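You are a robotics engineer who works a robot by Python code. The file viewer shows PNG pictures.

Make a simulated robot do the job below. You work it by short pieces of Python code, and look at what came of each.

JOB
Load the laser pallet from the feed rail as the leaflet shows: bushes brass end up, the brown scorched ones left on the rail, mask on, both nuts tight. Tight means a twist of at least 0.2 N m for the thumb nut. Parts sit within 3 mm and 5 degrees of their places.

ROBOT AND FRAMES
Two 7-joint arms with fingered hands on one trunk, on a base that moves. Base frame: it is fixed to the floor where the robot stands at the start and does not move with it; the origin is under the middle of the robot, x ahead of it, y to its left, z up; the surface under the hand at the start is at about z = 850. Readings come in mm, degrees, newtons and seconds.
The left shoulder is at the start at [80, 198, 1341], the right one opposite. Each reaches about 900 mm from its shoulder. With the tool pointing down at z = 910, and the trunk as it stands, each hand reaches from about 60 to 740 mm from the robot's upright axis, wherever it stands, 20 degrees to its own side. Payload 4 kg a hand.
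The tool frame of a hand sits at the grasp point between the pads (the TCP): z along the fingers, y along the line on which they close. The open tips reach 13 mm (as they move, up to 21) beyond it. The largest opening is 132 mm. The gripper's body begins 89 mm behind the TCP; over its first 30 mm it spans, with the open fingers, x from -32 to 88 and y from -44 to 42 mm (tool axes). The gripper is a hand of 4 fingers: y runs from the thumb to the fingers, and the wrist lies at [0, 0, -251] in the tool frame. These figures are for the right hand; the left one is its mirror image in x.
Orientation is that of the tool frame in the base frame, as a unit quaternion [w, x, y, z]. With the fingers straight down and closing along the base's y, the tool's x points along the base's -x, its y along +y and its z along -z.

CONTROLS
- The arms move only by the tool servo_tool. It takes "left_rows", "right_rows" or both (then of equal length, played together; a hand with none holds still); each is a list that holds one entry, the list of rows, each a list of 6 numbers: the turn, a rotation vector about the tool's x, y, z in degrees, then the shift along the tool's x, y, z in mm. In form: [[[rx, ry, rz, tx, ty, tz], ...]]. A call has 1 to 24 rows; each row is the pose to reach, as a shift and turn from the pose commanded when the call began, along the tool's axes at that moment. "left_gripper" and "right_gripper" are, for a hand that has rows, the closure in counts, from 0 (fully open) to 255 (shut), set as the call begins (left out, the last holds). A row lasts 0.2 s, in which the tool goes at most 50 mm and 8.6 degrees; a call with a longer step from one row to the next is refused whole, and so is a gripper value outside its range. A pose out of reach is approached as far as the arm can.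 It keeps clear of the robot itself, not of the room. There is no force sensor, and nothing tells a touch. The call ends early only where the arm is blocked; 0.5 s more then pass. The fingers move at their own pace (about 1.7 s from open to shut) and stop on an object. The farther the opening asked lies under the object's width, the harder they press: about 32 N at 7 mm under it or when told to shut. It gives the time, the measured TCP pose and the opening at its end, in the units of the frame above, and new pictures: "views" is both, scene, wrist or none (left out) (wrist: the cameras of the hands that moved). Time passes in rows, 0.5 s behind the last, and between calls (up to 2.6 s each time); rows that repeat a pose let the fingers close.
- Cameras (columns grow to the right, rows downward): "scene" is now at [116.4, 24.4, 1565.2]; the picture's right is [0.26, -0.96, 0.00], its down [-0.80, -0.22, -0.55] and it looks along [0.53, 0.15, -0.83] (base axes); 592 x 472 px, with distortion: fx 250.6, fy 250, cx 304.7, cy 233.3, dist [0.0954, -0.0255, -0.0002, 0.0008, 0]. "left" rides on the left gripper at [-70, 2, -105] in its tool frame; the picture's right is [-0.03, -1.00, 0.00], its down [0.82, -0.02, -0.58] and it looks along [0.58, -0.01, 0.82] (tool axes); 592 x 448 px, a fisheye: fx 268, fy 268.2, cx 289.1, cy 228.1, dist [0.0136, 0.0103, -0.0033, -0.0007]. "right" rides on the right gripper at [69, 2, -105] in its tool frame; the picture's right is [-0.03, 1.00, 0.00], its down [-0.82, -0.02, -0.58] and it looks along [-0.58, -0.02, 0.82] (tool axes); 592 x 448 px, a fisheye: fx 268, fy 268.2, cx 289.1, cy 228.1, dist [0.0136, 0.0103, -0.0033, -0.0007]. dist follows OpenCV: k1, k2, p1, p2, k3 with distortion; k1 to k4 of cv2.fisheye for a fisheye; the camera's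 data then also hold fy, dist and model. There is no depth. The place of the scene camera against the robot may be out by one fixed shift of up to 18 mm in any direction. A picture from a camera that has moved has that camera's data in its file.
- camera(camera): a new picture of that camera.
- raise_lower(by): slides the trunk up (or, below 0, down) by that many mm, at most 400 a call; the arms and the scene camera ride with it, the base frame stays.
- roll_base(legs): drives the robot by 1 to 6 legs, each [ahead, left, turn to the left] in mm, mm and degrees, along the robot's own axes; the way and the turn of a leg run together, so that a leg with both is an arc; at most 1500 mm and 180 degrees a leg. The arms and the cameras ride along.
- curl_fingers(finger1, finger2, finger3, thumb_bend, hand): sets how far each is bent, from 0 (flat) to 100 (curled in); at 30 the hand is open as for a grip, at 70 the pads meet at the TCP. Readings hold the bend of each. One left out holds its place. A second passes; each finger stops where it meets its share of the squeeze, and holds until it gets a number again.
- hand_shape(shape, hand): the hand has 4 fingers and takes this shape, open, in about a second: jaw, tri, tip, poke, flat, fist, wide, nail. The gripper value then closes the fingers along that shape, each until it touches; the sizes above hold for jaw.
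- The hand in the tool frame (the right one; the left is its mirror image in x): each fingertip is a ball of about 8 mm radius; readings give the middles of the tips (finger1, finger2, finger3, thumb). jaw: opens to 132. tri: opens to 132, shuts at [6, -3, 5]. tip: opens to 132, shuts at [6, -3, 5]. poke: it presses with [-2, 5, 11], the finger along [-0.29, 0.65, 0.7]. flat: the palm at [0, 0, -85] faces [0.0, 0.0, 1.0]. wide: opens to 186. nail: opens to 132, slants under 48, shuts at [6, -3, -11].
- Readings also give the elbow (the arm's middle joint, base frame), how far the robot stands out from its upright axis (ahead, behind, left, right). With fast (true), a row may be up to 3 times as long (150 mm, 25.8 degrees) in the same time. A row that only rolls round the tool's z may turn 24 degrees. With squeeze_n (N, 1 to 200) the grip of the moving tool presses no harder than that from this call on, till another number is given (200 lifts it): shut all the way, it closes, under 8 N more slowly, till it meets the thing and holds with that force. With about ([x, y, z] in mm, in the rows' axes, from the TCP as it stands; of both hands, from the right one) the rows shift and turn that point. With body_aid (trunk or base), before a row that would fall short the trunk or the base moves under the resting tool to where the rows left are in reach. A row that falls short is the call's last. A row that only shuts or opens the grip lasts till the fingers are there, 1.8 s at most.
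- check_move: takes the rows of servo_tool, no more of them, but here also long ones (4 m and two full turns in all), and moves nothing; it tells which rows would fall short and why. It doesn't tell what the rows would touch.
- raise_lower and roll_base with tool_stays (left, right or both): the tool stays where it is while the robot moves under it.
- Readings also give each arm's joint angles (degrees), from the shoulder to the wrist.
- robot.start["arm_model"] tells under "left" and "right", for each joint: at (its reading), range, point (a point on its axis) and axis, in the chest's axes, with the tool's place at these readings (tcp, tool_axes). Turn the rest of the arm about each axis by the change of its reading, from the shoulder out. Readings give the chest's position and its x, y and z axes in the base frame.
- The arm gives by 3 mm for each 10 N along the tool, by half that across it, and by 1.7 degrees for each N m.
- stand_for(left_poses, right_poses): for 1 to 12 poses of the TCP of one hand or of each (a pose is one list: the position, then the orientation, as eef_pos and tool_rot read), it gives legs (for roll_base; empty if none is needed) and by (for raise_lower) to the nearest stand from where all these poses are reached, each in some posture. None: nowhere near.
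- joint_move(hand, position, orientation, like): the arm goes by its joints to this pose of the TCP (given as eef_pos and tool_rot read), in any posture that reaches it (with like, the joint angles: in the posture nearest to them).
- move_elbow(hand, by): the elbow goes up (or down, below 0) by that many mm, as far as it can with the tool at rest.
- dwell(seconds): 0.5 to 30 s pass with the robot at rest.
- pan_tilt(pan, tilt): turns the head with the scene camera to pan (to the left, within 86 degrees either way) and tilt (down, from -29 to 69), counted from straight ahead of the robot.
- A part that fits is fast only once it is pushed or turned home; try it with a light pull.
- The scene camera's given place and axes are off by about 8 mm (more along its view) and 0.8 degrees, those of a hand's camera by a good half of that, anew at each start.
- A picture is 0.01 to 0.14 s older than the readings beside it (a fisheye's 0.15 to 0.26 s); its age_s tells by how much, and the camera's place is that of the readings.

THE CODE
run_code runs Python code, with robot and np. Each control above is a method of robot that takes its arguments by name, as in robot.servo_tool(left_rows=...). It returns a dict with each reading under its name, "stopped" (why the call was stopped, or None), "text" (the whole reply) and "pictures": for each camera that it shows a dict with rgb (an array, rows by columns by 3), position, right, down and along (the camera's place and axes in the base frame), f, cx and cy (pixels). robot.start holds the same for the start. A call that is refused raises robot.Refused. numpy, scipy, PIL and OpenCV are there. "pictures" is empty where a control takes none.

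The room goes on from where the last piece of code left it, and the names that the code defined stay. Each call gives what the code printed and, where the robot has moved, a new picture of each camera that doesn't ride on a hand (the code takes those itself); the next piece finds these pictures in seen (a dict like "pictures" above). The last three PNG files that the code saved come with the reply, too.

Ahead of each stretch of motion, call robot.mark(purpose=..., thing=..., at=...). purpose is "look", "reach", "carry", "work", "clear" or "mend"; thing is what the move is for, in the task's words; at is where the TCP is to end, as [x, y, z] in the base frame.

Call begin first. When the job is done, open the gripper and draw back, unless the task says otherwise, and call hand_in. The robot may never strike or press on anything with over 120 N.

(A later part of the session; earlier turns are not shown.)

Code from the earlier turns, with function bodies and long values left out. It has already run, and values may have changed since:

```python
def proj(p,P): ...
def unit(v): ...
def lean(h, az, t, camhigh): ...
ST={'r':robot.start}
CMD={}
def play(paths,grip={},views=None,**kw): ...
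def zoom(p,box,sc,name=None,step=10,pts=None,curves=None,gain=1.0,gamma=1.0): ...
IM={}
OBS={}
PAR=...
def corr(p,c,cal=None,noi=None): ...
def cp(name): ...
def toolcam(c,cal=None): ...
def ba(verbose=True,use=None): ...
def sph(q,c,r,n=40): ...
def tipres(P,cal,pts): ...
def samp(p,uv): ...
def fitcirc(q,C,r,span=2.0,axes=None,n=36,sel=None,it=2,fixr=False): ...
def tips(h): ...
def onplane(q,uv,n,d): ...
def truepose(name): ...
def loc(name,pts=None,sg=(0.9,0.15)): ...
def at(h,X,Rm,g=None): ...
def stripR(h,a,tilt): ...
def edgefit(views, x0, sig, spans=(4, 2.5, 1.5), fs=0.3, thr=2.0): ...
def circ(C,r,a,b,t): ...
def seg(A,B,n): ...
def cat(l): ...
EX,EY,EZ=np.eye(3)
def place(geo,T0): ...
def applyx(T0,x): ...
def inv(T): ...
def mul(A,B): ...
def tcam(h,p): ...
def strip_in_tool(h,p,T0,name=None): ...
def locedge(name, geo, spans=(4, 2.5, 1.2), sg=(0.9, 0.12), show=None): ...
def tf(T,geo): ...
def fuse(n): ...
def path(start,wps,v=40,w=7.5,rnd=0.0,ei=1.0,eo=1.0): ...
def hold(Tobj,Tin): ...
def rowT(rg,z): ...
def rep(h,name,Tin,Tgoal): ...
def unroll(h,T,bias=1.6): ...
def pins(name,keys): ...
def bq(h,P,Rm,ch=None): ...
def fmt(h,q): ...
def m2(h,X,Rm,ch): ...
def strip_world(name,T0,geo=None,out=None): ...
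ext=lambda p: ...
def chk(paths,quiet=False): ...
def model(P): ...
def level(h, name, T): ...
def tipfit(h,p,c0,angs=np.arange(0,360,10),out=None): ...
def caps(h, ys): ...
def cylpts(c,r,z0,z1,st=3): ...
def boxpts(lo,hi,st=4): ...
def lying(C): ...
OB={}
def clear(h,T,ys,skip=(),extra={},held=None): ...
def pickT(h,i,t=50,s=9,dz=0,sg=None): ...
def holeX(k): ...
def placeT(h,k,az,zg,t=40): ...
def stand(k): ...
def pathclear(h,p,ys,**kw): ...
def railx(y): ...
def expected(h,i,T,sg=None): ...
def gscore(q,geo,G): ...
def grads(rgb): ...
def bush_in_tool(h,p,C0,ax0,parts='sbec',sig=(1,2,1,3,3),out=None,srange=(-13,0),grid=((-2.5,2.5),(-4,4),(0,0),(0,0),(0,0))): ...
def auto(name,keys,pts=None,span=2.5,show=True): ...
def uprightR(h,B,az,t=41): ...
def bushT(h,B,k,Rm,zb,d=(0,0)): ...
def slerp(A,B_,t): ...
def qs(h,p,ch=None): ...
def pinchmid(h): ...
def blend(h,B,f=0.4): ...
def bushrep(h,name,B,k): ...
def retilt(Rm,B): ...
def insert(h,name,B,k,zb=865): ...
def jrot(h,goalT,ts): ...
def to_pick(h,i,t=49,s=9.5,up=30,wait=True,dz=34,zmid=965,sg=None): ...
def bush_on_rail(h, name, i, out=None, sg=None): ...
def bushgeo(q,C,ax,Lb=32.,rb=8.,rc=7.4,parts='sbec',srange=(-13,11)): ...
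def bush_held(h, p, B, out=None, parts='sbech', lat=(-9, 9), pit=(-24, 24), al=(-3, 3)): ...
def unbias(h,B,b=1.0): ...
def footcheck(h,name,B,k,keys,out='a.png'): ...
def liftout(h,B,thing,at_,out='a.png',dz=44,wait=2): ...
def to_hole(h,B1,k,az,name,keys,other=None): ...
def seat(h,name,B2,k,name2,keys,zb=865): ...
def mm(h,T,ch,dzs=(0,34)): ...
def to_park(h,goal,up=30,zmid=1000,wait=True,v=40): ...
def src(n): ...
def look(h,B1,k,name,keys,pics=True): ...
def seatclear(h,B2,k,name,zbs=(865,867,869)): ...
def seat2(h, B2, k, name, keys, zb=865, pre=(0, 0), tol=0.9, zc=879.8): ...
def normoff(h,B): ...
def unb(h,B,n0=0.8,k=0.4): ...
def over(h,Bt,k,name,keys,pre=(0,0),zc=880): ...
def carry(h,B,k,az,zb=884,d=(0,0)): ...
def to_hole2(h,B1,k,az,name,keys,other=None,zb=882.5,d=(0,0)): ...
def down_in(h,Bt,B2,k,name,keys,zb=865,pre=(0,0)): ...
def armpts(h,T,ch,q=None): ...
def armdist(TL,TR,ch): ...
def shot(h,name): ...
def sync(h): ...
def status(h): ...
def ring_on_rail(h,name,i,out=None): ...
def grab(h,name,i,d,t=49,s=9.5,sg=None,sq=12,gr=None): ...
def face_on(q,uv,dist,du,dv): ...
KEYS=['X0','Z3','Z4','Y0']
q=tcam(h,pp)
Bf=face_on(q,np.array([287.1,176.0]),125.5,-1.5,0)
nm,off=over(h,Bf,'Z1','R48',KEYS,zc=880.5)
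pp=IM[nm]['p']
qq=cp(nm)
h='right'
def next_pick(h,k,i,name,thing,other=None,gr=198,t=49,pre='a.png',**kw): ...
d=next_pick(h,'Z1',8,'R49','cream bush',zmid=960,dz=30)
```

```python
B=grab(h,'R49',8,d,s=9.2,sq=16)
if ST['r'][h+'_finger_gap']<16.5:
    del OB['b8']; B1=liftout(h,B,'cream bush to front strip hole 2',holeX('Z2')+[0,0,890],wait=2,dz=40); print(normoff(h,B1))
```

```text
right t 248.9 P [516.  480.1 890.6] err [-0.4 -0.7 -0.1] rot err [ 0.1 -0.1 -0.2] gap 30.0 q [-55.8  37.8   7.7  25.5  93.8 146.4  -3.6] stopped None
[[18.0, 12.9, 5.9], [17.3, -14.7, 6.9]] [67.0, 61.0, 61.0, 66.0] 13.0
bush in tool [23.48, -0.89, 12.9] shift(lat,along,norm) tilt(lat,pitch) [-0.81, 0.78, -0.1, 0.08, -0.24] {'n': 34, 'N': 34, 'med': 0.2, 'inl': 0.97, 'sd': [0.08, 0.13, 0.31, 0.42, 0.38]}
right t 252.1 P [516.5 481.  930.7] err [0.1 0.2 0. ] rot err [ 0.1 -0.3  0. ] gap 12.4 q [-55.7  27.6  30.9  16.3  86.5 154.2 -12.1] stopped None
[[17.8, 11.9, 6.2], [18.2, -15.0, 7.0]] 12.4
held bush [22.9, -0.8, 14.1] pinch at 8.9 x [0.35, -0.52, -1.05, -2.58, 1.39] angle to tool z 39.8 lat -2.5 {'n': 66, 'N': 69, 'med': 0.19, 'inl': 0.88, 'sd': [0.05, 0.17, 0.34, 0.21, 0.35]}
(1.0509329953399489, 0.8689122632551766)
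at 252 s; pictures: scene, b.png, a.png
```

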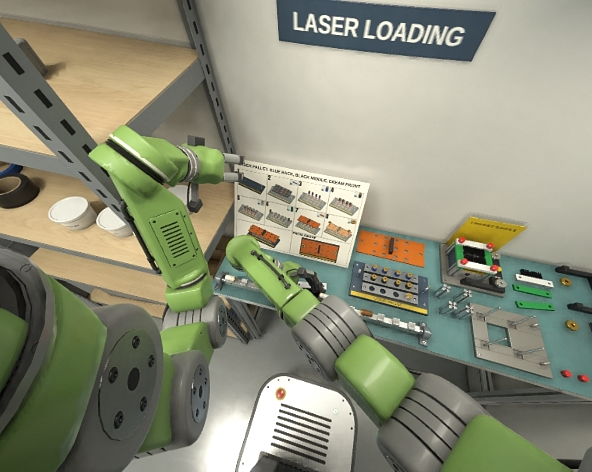

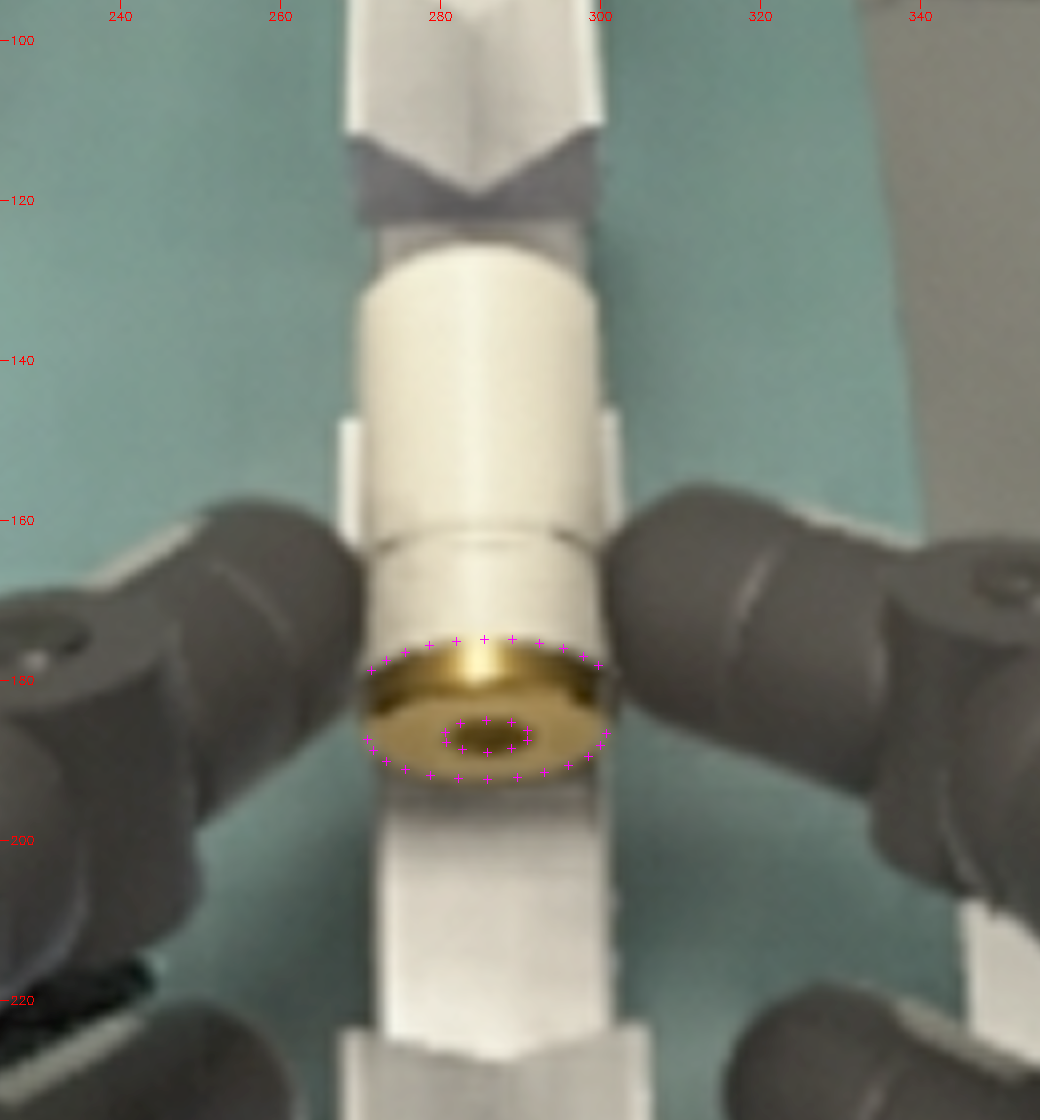

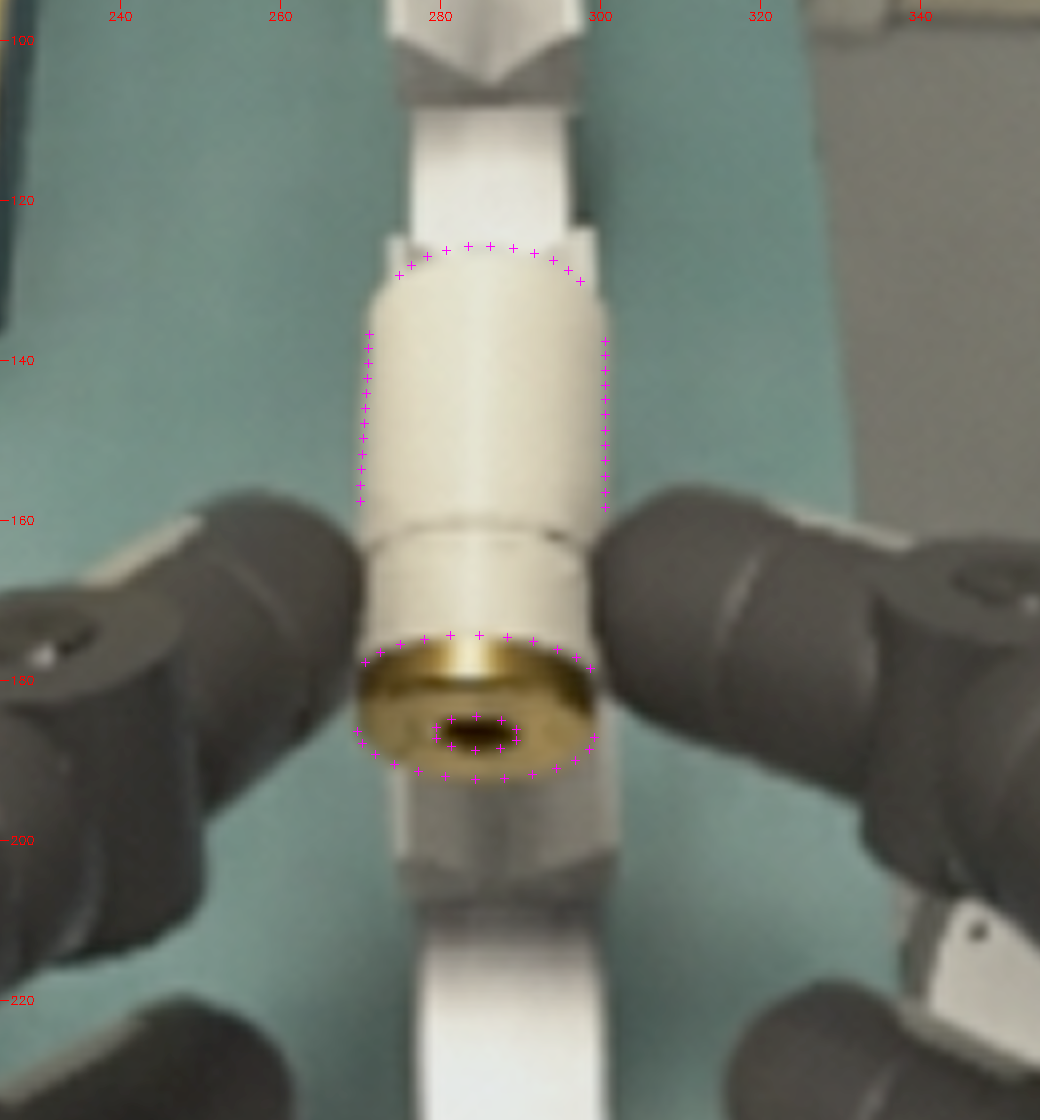

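```python
KEYS=['Z3','Z4','Z0','Y5','Z5']
B2=to_hole2('right',B1,'Z2',135,'R50',KEYS,d=(0.5,0.3),zb=882.5)
if B2 is not None: seatclear(h,B2,'Z2','R50',(867,869,871))
```

```text
margins [9, 8, 11, 15, 15, 18, 22, 23, 24, 26, 30, 31, 35, 38, 42, 44, 48, 47, 44, 46, 46, 46] q5 [85, 88, 91, 94, 98, 102, 110, 110] q7 [-10, 11, 33, 54, 74, 93, 122, 122]
least clearance (15.7, 'Z1', 'th2') row 20 of 22
right t 256.9 P [610.8 237.4 924.2] err [-1.7 -0.   0.6] rot err [ 0.1 -0.2  0. ] gap 12.3 q [-23.2 -13.3  15.  100.5 109.4 105.5 120.5] stopped None
[[17.8, 11.9, 6.2], [18.2, -15.0, 7.0]] 12.3
held bush [23.2, -0.9, 13.2] pinch at 8.4 x [0.35, 0.54, 0.04, 0.3, 1.83] angle to tool z 38.0 lat -2.2 {'n': 61, 'N': 69, 'med': 0.24, 'inl': 0.95, 'sd': [0.05, 0.18, 0.32, 0.21, 0.37]}
Z3 [-0.6, 0.6] 16.9 0.07 ; Z4 [-0.4, 0.5] 17.0 0.04 ; Z0 [-1.4, 1.8] 6.6 0.21 BAD; Y5 [-1.1, 1.0] 6.9 0.09 ; Z5 [-0.2, 0.5] 7.1 0.05 ; 
loc R50 [0.18, -0.51, 0.18, -0.08, -0.11, -0.08] rms 0.40
norm -0.0 bush foot [603.4 241.5 882.4] off [-0.78, -0.68] tilt [-1.4, 1.4] true-cmd [-1.6, -0.7, -0.3]
867 (6.4, 'Y3', 'f11') (1.9, 'Y3', 'f11')
869 (7.6, 'Y3', 'f11') (3.6, 'Y3', 'f11')
871 (8.9, 'Y3', 'f11') (5.3, 'Y3', 'f11')
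at 257 s; pictures: scene, b.png, c.png
```

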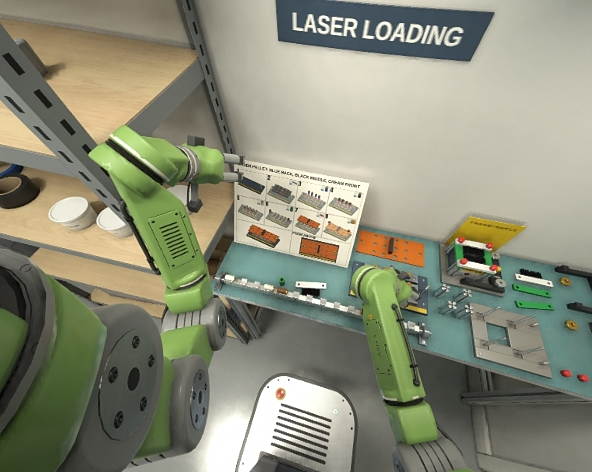

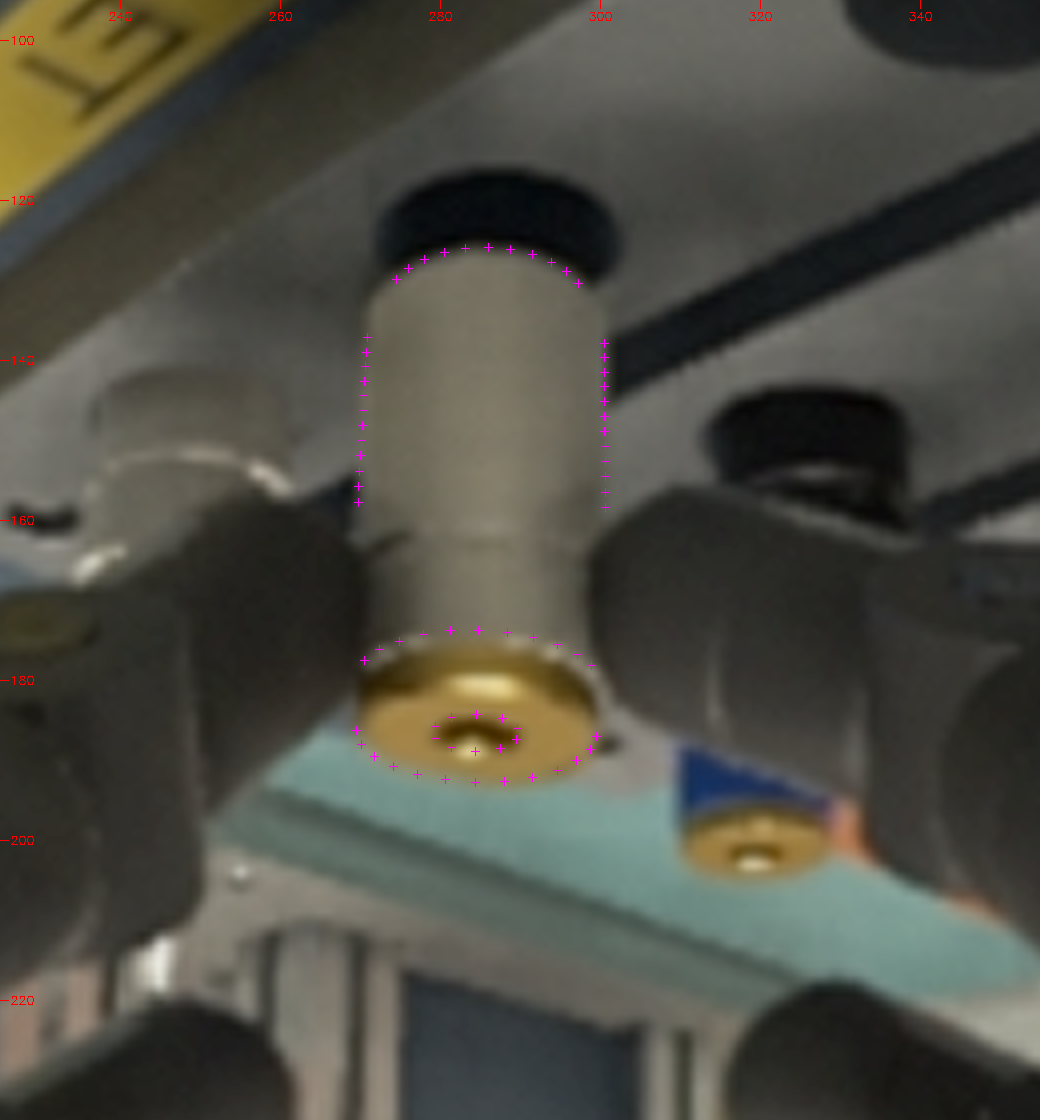

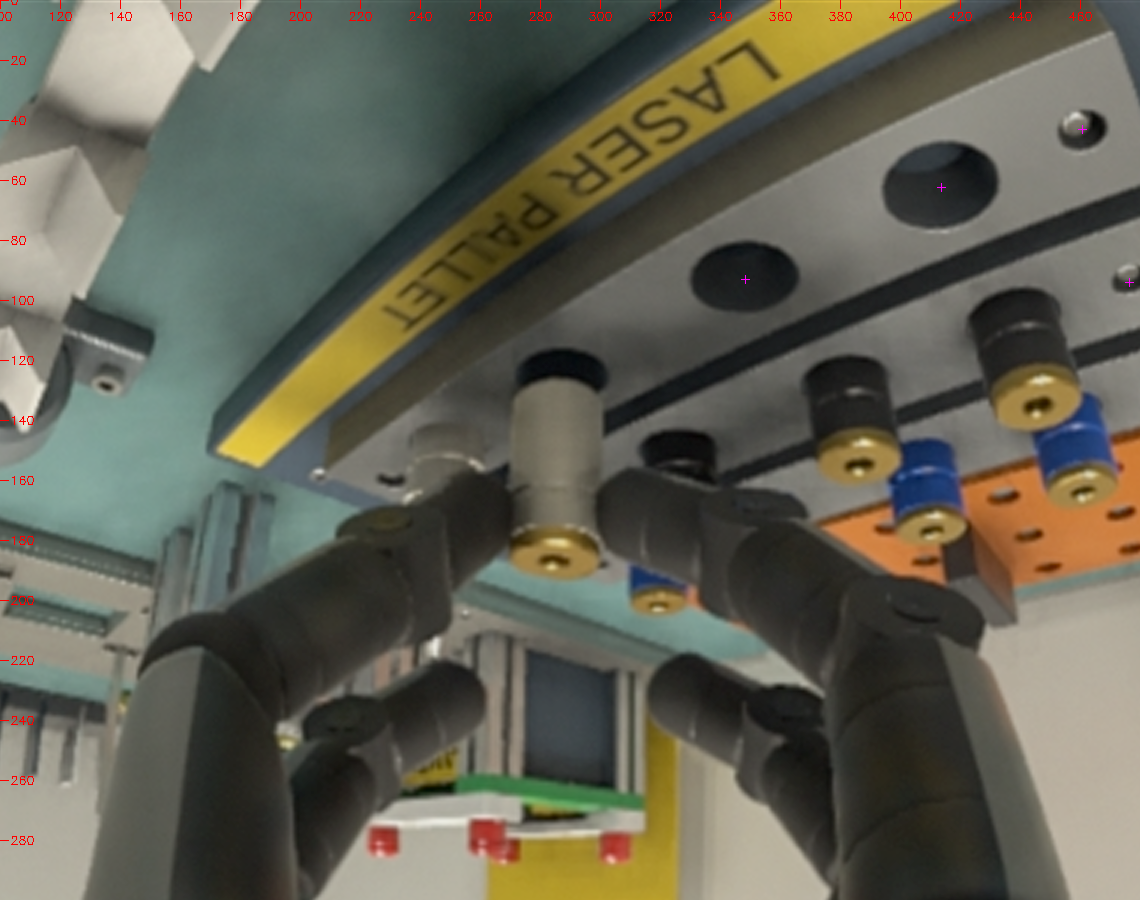

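```python
Bt=unb(h,((B2[0]+B1[0])/2,unit(B2[1]+B1[1])),n0=0.6)
down_in(h,Bt,B2,'Z2','R50',['Z3','Z4','Z5'],zb=870,pre=(-0.2,-0.1))
```

```text
bush foot [603.2 241.9 882.4] off [-0.99, -0.35] tilt [-0.8, 0.6] true-cmd [-1.6, -0.7, -0.3]
right t 259.0 P [613.5 237.1 910.8] err [1.3 0.6 0. ] rot err [-0.   0.2  0.1] gap 12.3 q [-22.4 -12.1  14.   98.6 111.1 103.8 121.5] stopped None
loc R50s [-0.71, 0.54, 0.71, -0.03, 0.0, 0.04] rms 0.07
bush foot [604.8 242.5 870.7] off [0.54, 0.27] tilt [0.1, 0.0] true-cmd [0.8, 0.4, 0.7]
at 259 s; pictures: scene, a.png
```

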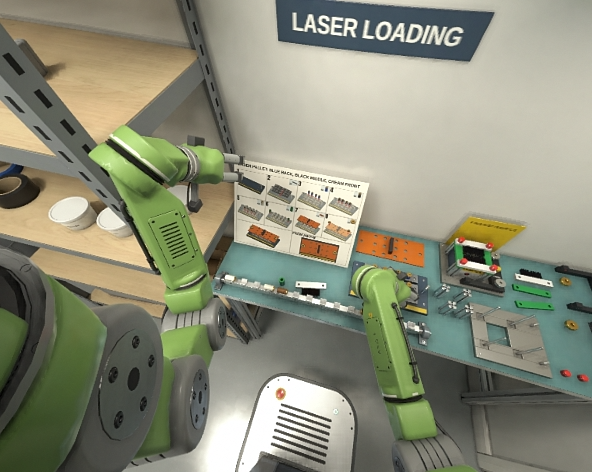

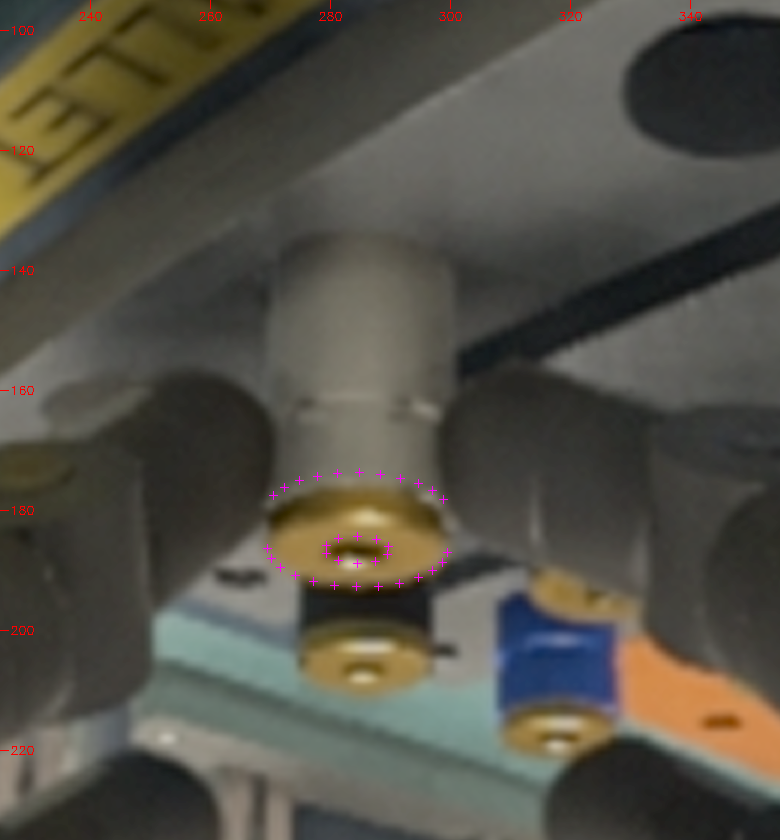

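```python
OB['Z2']=stand('Z2'); sync('left')
parkR=(np.array([490,-70,1015.]),lean('right',110,24,True))
pr=to_park('right',parkR,up=30,zmid=990,v=40)
gL=pickT('left',4,44,9.3,32); P0=CMD['left'][0]; ts=(0.2,0.4,0.6,0.8)
w=[(P0*(1-f)+gL[0]*f+[0,0,dz],Rt) for f,dz,Rt in zip((0.2,0.42,0.64,0.84),(0,5,15,25),jrot('left',gL,ts))]
pl=path(CMD['left'],w+[(gL[0]+[0,0,20],gL[1],25),gL+(10,)],v=40,w=8.2,rnd=0.8,eo=2.2); pl+=[pl[-1]]
n=max(len(pr),len(pl)+3); pl=[CMD['left']]*(n-len(pl))+pl; pr=pr+[pr[-1]]*(n-len(pr))
ch=np.array(ST['r']['chest position'])
print(n,[armdist(a,b,ch) for a,b in zip(pl,pr)])
qs('left',pl); qs('right',pr); pathclear('left',pl,[23]*4); pathclear('right',pr,[23]*4); chk({'left':pl,'right':pr})
print([armdist(placeT('left',k,225,894+dz,38),parkR,ch) for k in ('Z3','Z4') for dz in (0,50)],[mm('left',placeT('left',k,225,894,41),ch,(0,40)) for k in ('Z3','Z4')],[mm('left',placeT('left',k,215,894,41),ch,(0,40)) for k in ('Z3','Z4')])
```

```text
24 [373, 372, 372, 375, 380, 385, 388, 390, 391, 394, 395, 394, 386, 374, 364, 353, 341, 328, 318, 317, 324, 325, 327, 328]
margins [8, 8, 8, 12, 22, 25, 22, 19, 16, 16, 17, 15, 13, 15, 14, 15, 15, 18, 17, 18, 23, 23, 23, 23] q5 [155, 151, 132, 117, 105, 93, 83, 88] q7 [34, 29, 7, -6, -16, -24, -31, -24]
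margins [43, 47, 48, 45, 45, 42, 44, 41, 41, 41, 37, 40, 39, 37, 37, 39, 41, 41, 40, 39, 39, 40, 38, 38] q5 [111, 109, 110, 111, 113, 116, 121, 123] q7 [121, 109, 76, 42, 6, -28, -60, -94]
least clearance (8.2, 'b5', 'f22') row 22 of 24
least clearance (4.5, 'Y3', 'f11') row 0 of 24
24 rows: every row is in reach
[168, 152, 186, 174] [13, 21] [20, 27]
at 259 s; pictures: scene
```

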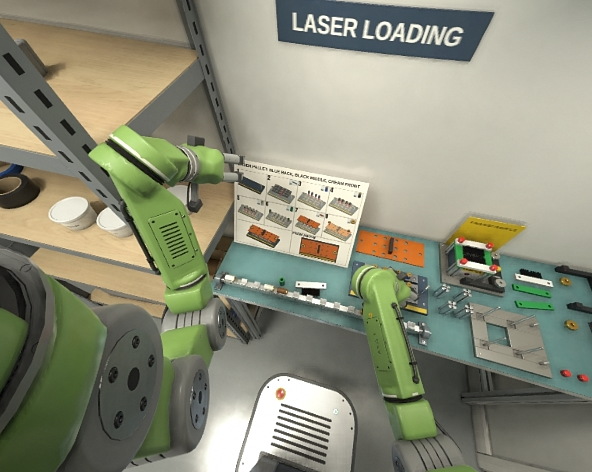

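```python
parkR=(np.array([480,-130,1015.]),lean('right',115,24,True))
pr=to_park('right',parkR,up=30,zmid=990,v=40)
n=max(len(pr),len(pl)); pl=[CMD['left']]*(n-len(pl))+pl; pr=pr+[pr[-1]]*(n-len(pr))
print([armdist(placeT('left',k,222,894+dz,40),parkR,ch) for k in ('Z3','Z4') for dz in (0,50)]); c=pathclear('right',pr,[23]*4)
if c>1 and chk({'left':pl,'right':pr}):
    robot.mark(purpose='reach',thing='cream bush (left hand; the right lets go and draws back)',at=[float(v) for v in pickT('left',4,44)[0]])
    play({'left':pl,'right':pr},grip={'right':198}); h='left'; shot(h,'L51'); d=ring_on_rail(h,'L51',4,'a.png')
    pp=shot('right','R51'); zoom(pp,(0,0,592,448),2,'b.png',0)
```

```text
[184, 179, 202, 200]
least clearance (4.5, 'Y3', 'f11') row 0 of 24
24 rows: every row is in reach
left t 265.0 P [515.4 597.4 925.6] err [-1.7 -2.   1.4] rot err [-0.2  0.1 -0. ] gap 31.4 q [-34.9 -27.   65.3  48.4  86.2 143.2 -27.6] stopped None
right t 265.0 P [ 478.4 -131.7 1015. ] err [-1.6 -1.7  0. ] rot err [ 0.  -0.1 -0. ] gap 28.6 q [  51.1  -15.9   44.2   90.6  135.1  117.4 -117.4] stopped None
bush in tool [-3.47, -2.14, 38.84] shift(lat,along,norm) tilt(lat,pitch) [-0.4, -1.01, 0.02, -0.01, 0.04] {'n': 30, 'N': 34, 'med': 0.21, 'inl': 0.97, 'sd': [0.11, 0.05, 0.1, 0.1, 0.11]}
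bush offset [0.41, 1.01, -0.01] true-cmd [-1.8, -1.6, 1.4]
at 265 s; pictures: scene, a.png, b.png
```

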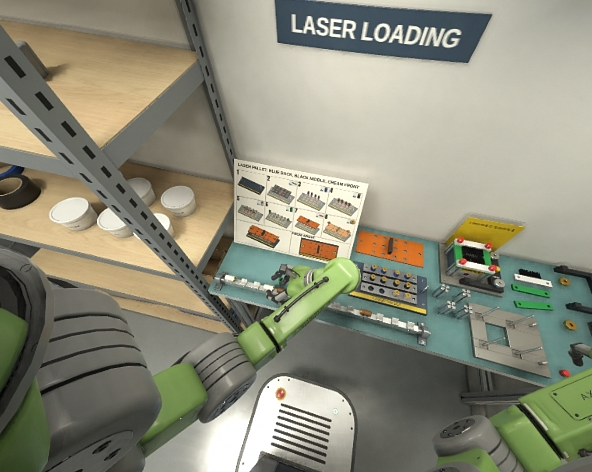

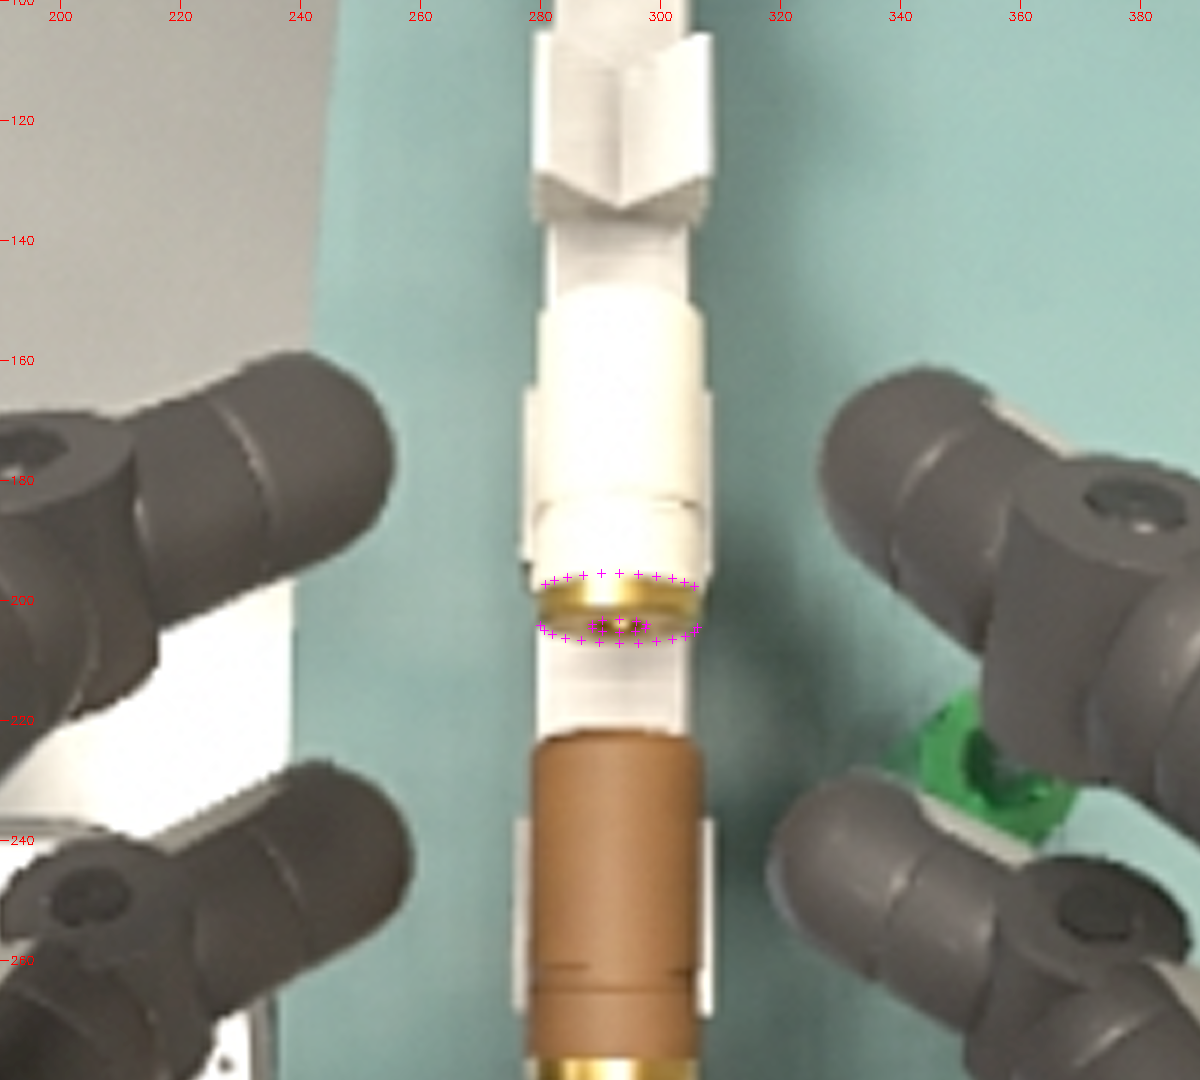

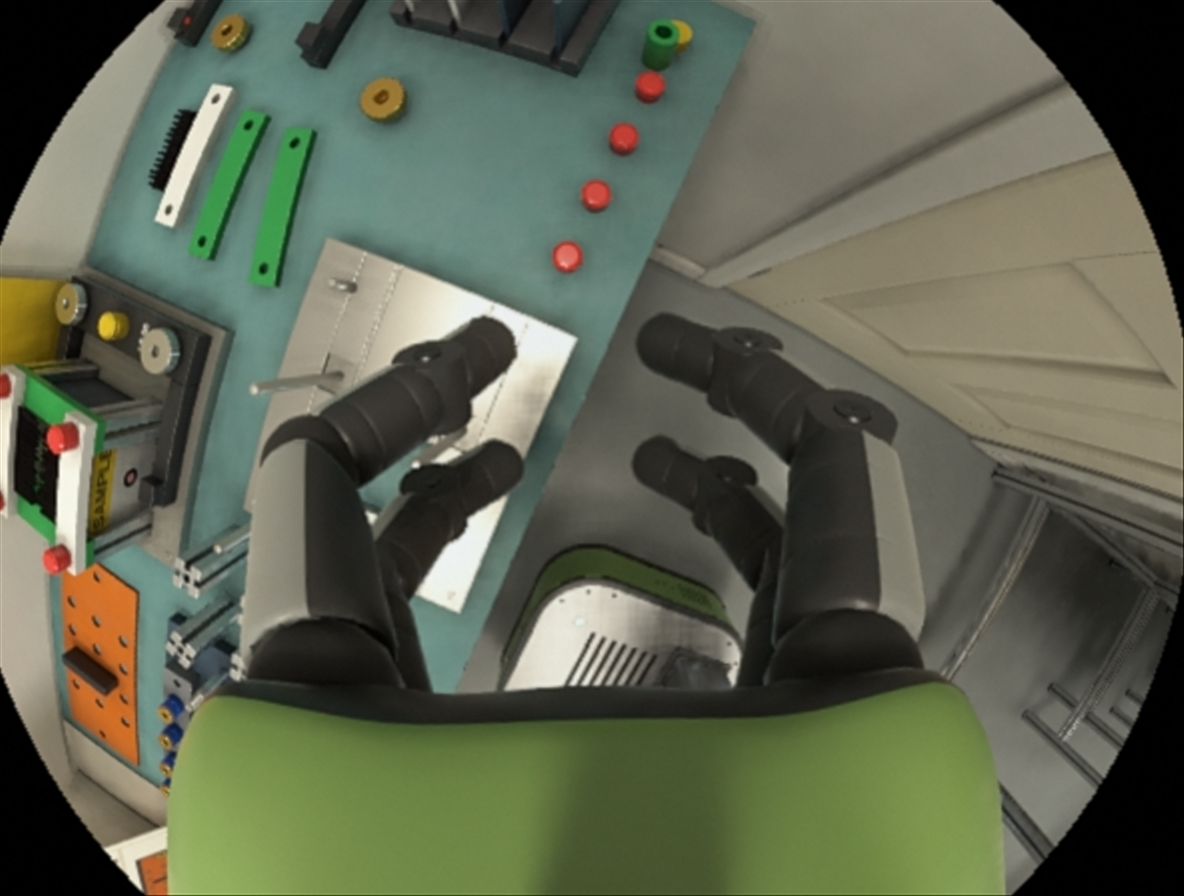

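```python
h='left'; d[0]-=0.3
B=grab(h,'L51',4,d,t=44,s=9.2,sq=16)
if ST['r'][h+'_finger_gap']<16.5:
    del OB['b4']; B1=liftout(h,B,'cream bush to front strip hole 3',holeX('Z3')+[0,0,890],wait=2,dz=42); print(normoff(h,B1))
```

```text
left t 266.5 P [516.4 602.  892.1] err [-0.8  1.5 -0.1] rot err [ 0.   0.2 -0.1] gap 31.4 q [-34.2 -22.5  56.5  48.8  91.3 136.9 -21.1] stopped None
[[-18.5, 13.7, 5.6], [-17.2, -14.3, 5.6]] [66.0, 61.0, 61.0, 66.0] 13.9
bush in tool [-23.29, -0.31, 11.62] shift(lat,along,norm) tilt(lat,pitch) [-0.51, 1.83, -0.06, -0.84, -0.45] {'n': 32, 'N': 34, 'med': 0.15, 'inl': 0.88, 'sd': [0.12, 0.1, 0.3, 0.67, 0.38]}
left t 270.3 P [516.9 602.  933.2] err [-0.3  1.5 -1. ] rot err [ 0.   0.2 -0.1] gap 11.0 q [-34.2 -27.9  66.8  48.7  84.9 144.1 -29.6] stopped None
[[-18.5, 13.7, 5.6], [-20.6, -12.4, 2.4]] 11.0
held bush [-24.0, 0.2, 10.5] pinch at 7.8 x [0.21, 0.2, 1.56, 5.95, 0.19] angle to tool z 45.7 lat 5.1 {'n': 67, 'N': 69, 'med': 0.21, 'inl': 0.93, 'sd': [0.05, 0.1, 0.26, 0.2, 0.31]}
(1.5570766601545636, 0.9218163949633654)
at 270 s; pictures: scene, b.png, a.png
```

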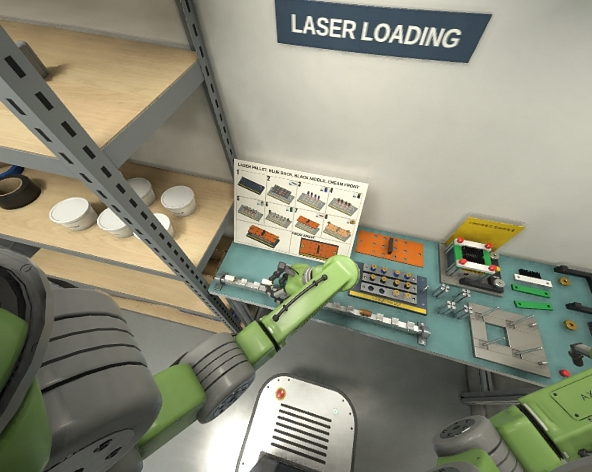

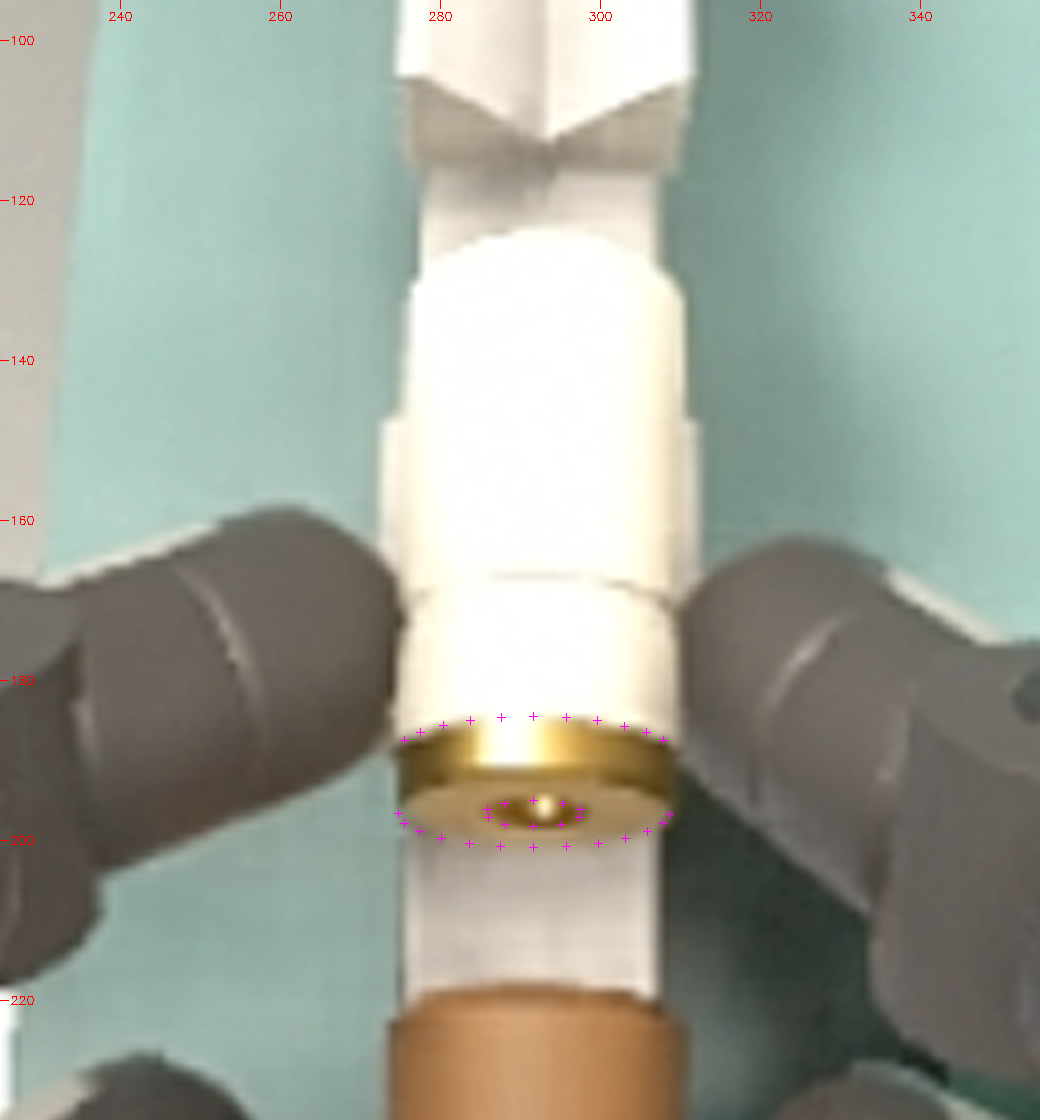

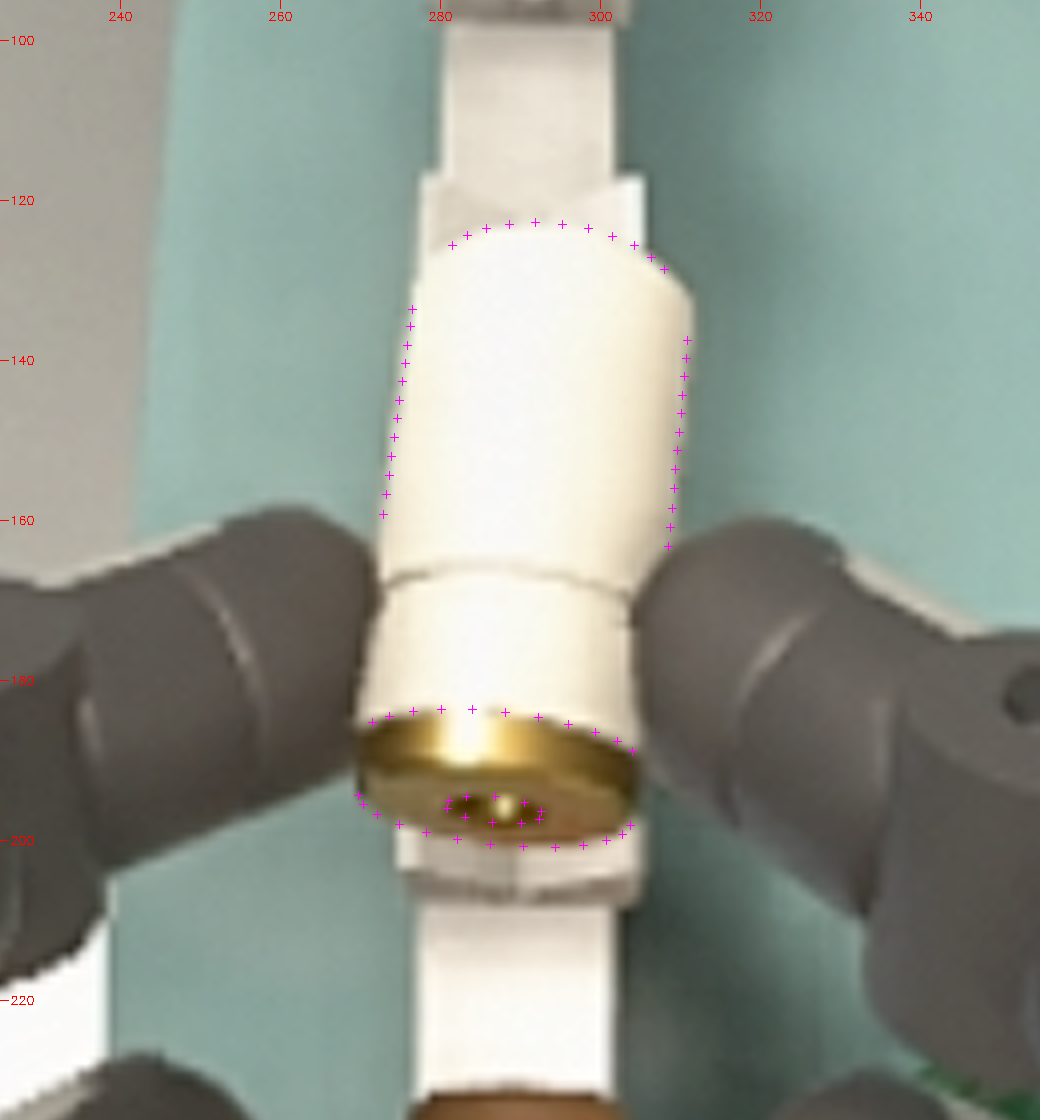

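```python
ch=np.array(ST['r']['chest position']); Bu=unb(h,B1)
for k in ('Z3',):
  for az in (205,215,220,225,230):
    Rm=uprightR(h,Bu,az); T=bushT(h,Bu,k,Rm,871); print(k,az,clear(h,T,[13.7,23,23,12.5]),clear(h,T,[23]*4),mm(h,T,ch,(0,12,40)),armdist(T,CMD['right'],ch))
```

```text
Z3 205 (3.7, 'Z2', 'f11') (2.2, 'Z2', 'f12') 20 174
Z3 215 (4.6, 'Z2', 'f11') (5.2, 'Z2', 'f12') 14 168
Z3 220 (5.6, 'Z2', 'f11') (6.9, 'Z2', 'f11') 9 167
Z3 225 (7.0, 'Z2', 'f11') (7.4, 'Y3', 'f12') 4 168
Z3 230 (8.7, 'stripZ', 'th2') (5.5, 'Y3', 'f12') 0 170
at 270 s; pictures: none, as the robot has not moved
```

```python
KEYS=['Z4','Z5','Y5','Z0','Y0']
B2=to_hole2('left',B1,'Z3',214,'L52',KEYS,d=(0.5,1.0),zb=883)
if B2 is not None: seatclear(h,B2,'Z3','L52',(869,871))
```

```text
margins [21, 21, 22, 23, 24, 26, 27, 28, 29, 30, 32, 34, 37, 37, 38, 41, 43, 34, 25, 17, 17, 17, 17] q5 [89, 86, 89, 88, 91, 92, 97, 99] q7 [-19, 5, 35, 60, 89, 114, 146, 154]
least clearance (8.9, 'b5', 'f22') row 1 of 23
left t 275.0 P [611.5 290.9 919.8] err [-0.5  0.2 -3.3] rot err [-0.   0.3  0.3] gap 11.0 q [-60.9  23.9   5.5  59.4  99.3 108.7 153.3] stopped None
[[-18.5, 13.7, 5.6], [-20.6, -12.4, 2.4]] 11.0
Traceback (most recent call last):
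  File "code100", line 17, in look
    pp=shot(h,name); B2=bush_held(h,pp,B1,'b.png' if pics else None,lat=(-6,6),pit=(-8,8))
                        ~~~~~~~~~^^^^^^^^^^^^^^^^^^^^^^^^^^^^^^^^^^^^^^^^^^^^^^^^^^^^^^^^^
  File "code74", line 22, in bush_held
    res=[edgefit([(q,fn)],np.array(x0,float),(1.5,2,.45,3,4),spans=(1.8,1.2)) for x0 in c]
         ~~~~~~~^^^^^^^^^^^^^^^^^^^^^^^^^^^^^^^^^^^^^^^^^^^^^^^^^^^^^^^^^^^^^
  File "code25", line 16, in edgefit
    so=least_squares(f,x,loss='cauchy',f_scale=1.5); x=so.x
  File "code25", line 15, in f
    return np.concatenate([(((proj(q,fn(x)[0])-e)*n).sum(1)*ok)/fs for (q,fn),(e,n,ok) in zip(views,dat)]+[(x-x00)/sig])
                              ~~~~~~~~~~~~~~~~^~
ValueError: operands could not be broadcast together with shapes (67,2) (69,2)
at 275 s; pictures: scene
```

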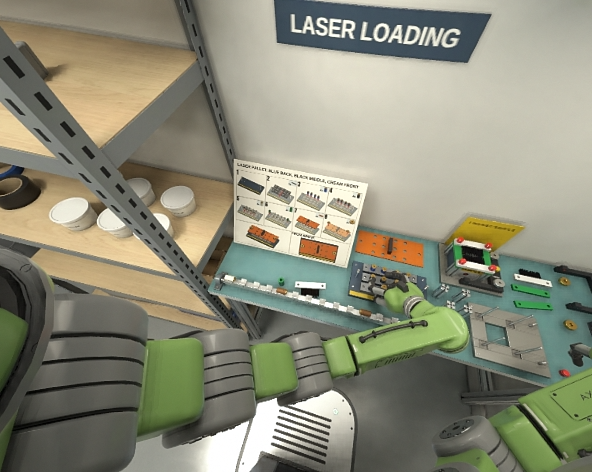

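```python
def bushgeo(q,C,ax,Lb=32.,rb=8.,rc=7.4,parts='sbec',srange=(-13,11)):
    ax=unit(ax); v=q['position']-C; vp=v-ax*(v@ax); D=max(np.linalg.norm(vp),8.01); e1=unit(vp); e2=np.cross(ax,e1); th=np.degrees(np.arccos(rb/D)); o=[]
    hl=Lb/2; front=np.linspace(-62,62,11); back=np.linspace(112,248,11); top=v@ax>hl+2
    if 's' in parts:
        for sg in (1,-1):
            n=e1*np.cos(np.radians(th))+sg*e2*np.sin(np.radians(th)); o.append(seg(C+ax*srange[0]+n*(rb-.1),C+ax*srange[1]+n*(rb-.1),12))
    if 'c' in parts: o.append(circ(C+ax*(hl-3),rb-.3,e1,e2,front))
    if 'b' in parts: o.append(circ(C+ax*hl,rc-.1,e1,e2,np.linspace(90,270,13) if top else np.linspace(-62,62,13)))
    if 'h' in parts: o.append(circ(C+ax*hl,2.6,e1,e2,np.arange(0,360,36)))
    if 'e' in parts:
        steep=abs(v@ax)/D>0.75 and top
        o.append(circ(C-ax*(hl-(1.3 if steep else 0)),rb-(0.1 if steep else 1.2),e1,e2,back if -v@ax>hl+12 else front))
    return cat(o)
B2=look(h,B1,'Z3','L52',KEYS); seatclear(h,B2,'Z3','L52',(869,871))
```

```text
held bush [-23.9, 0.1, 8.9] pinch at 6.7 x [-0.18, 1.1, 1.74, -1.46, 10.92] angle to tool z 56.7 lat 3.6 {'n': 62, 'N': 69, 'med': 0.35, 'inl': 0.69, 'sd': [0.11, 0.12, 0.3, 0.44, 0.61]}
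Z4 [-0.0, -0.1] 16.6 0.11 ; Z5 [-0.2, -0.6] 7.0 0.13 ; Y5 [-1.0, 0.5] 7.1 0.14 ; Z0 [0.4, 1.1] 7.1 0.04 ; Y0 [-0.1, 1.6] 7.0 0.09 ; 
loc L52 [-0.93, -0.8, 0.66, -0.02, -0.01, -0.26] rms 0.39
norm 1.7 bush foot [599.8 280.2 882.2] off [-4.66, -1.99] tilt [8.5, 7.3] true-cmd [-1.6, -0.5, -2.4]
869 (-2.1, 'Z2', 'f11') (-1.3, 'Z2', 'f11')
871 (-0.1, 'Z2', 'f11') (0.0, 'rail', 'cam')
at 275 s; pictures: b.png, c.png
```

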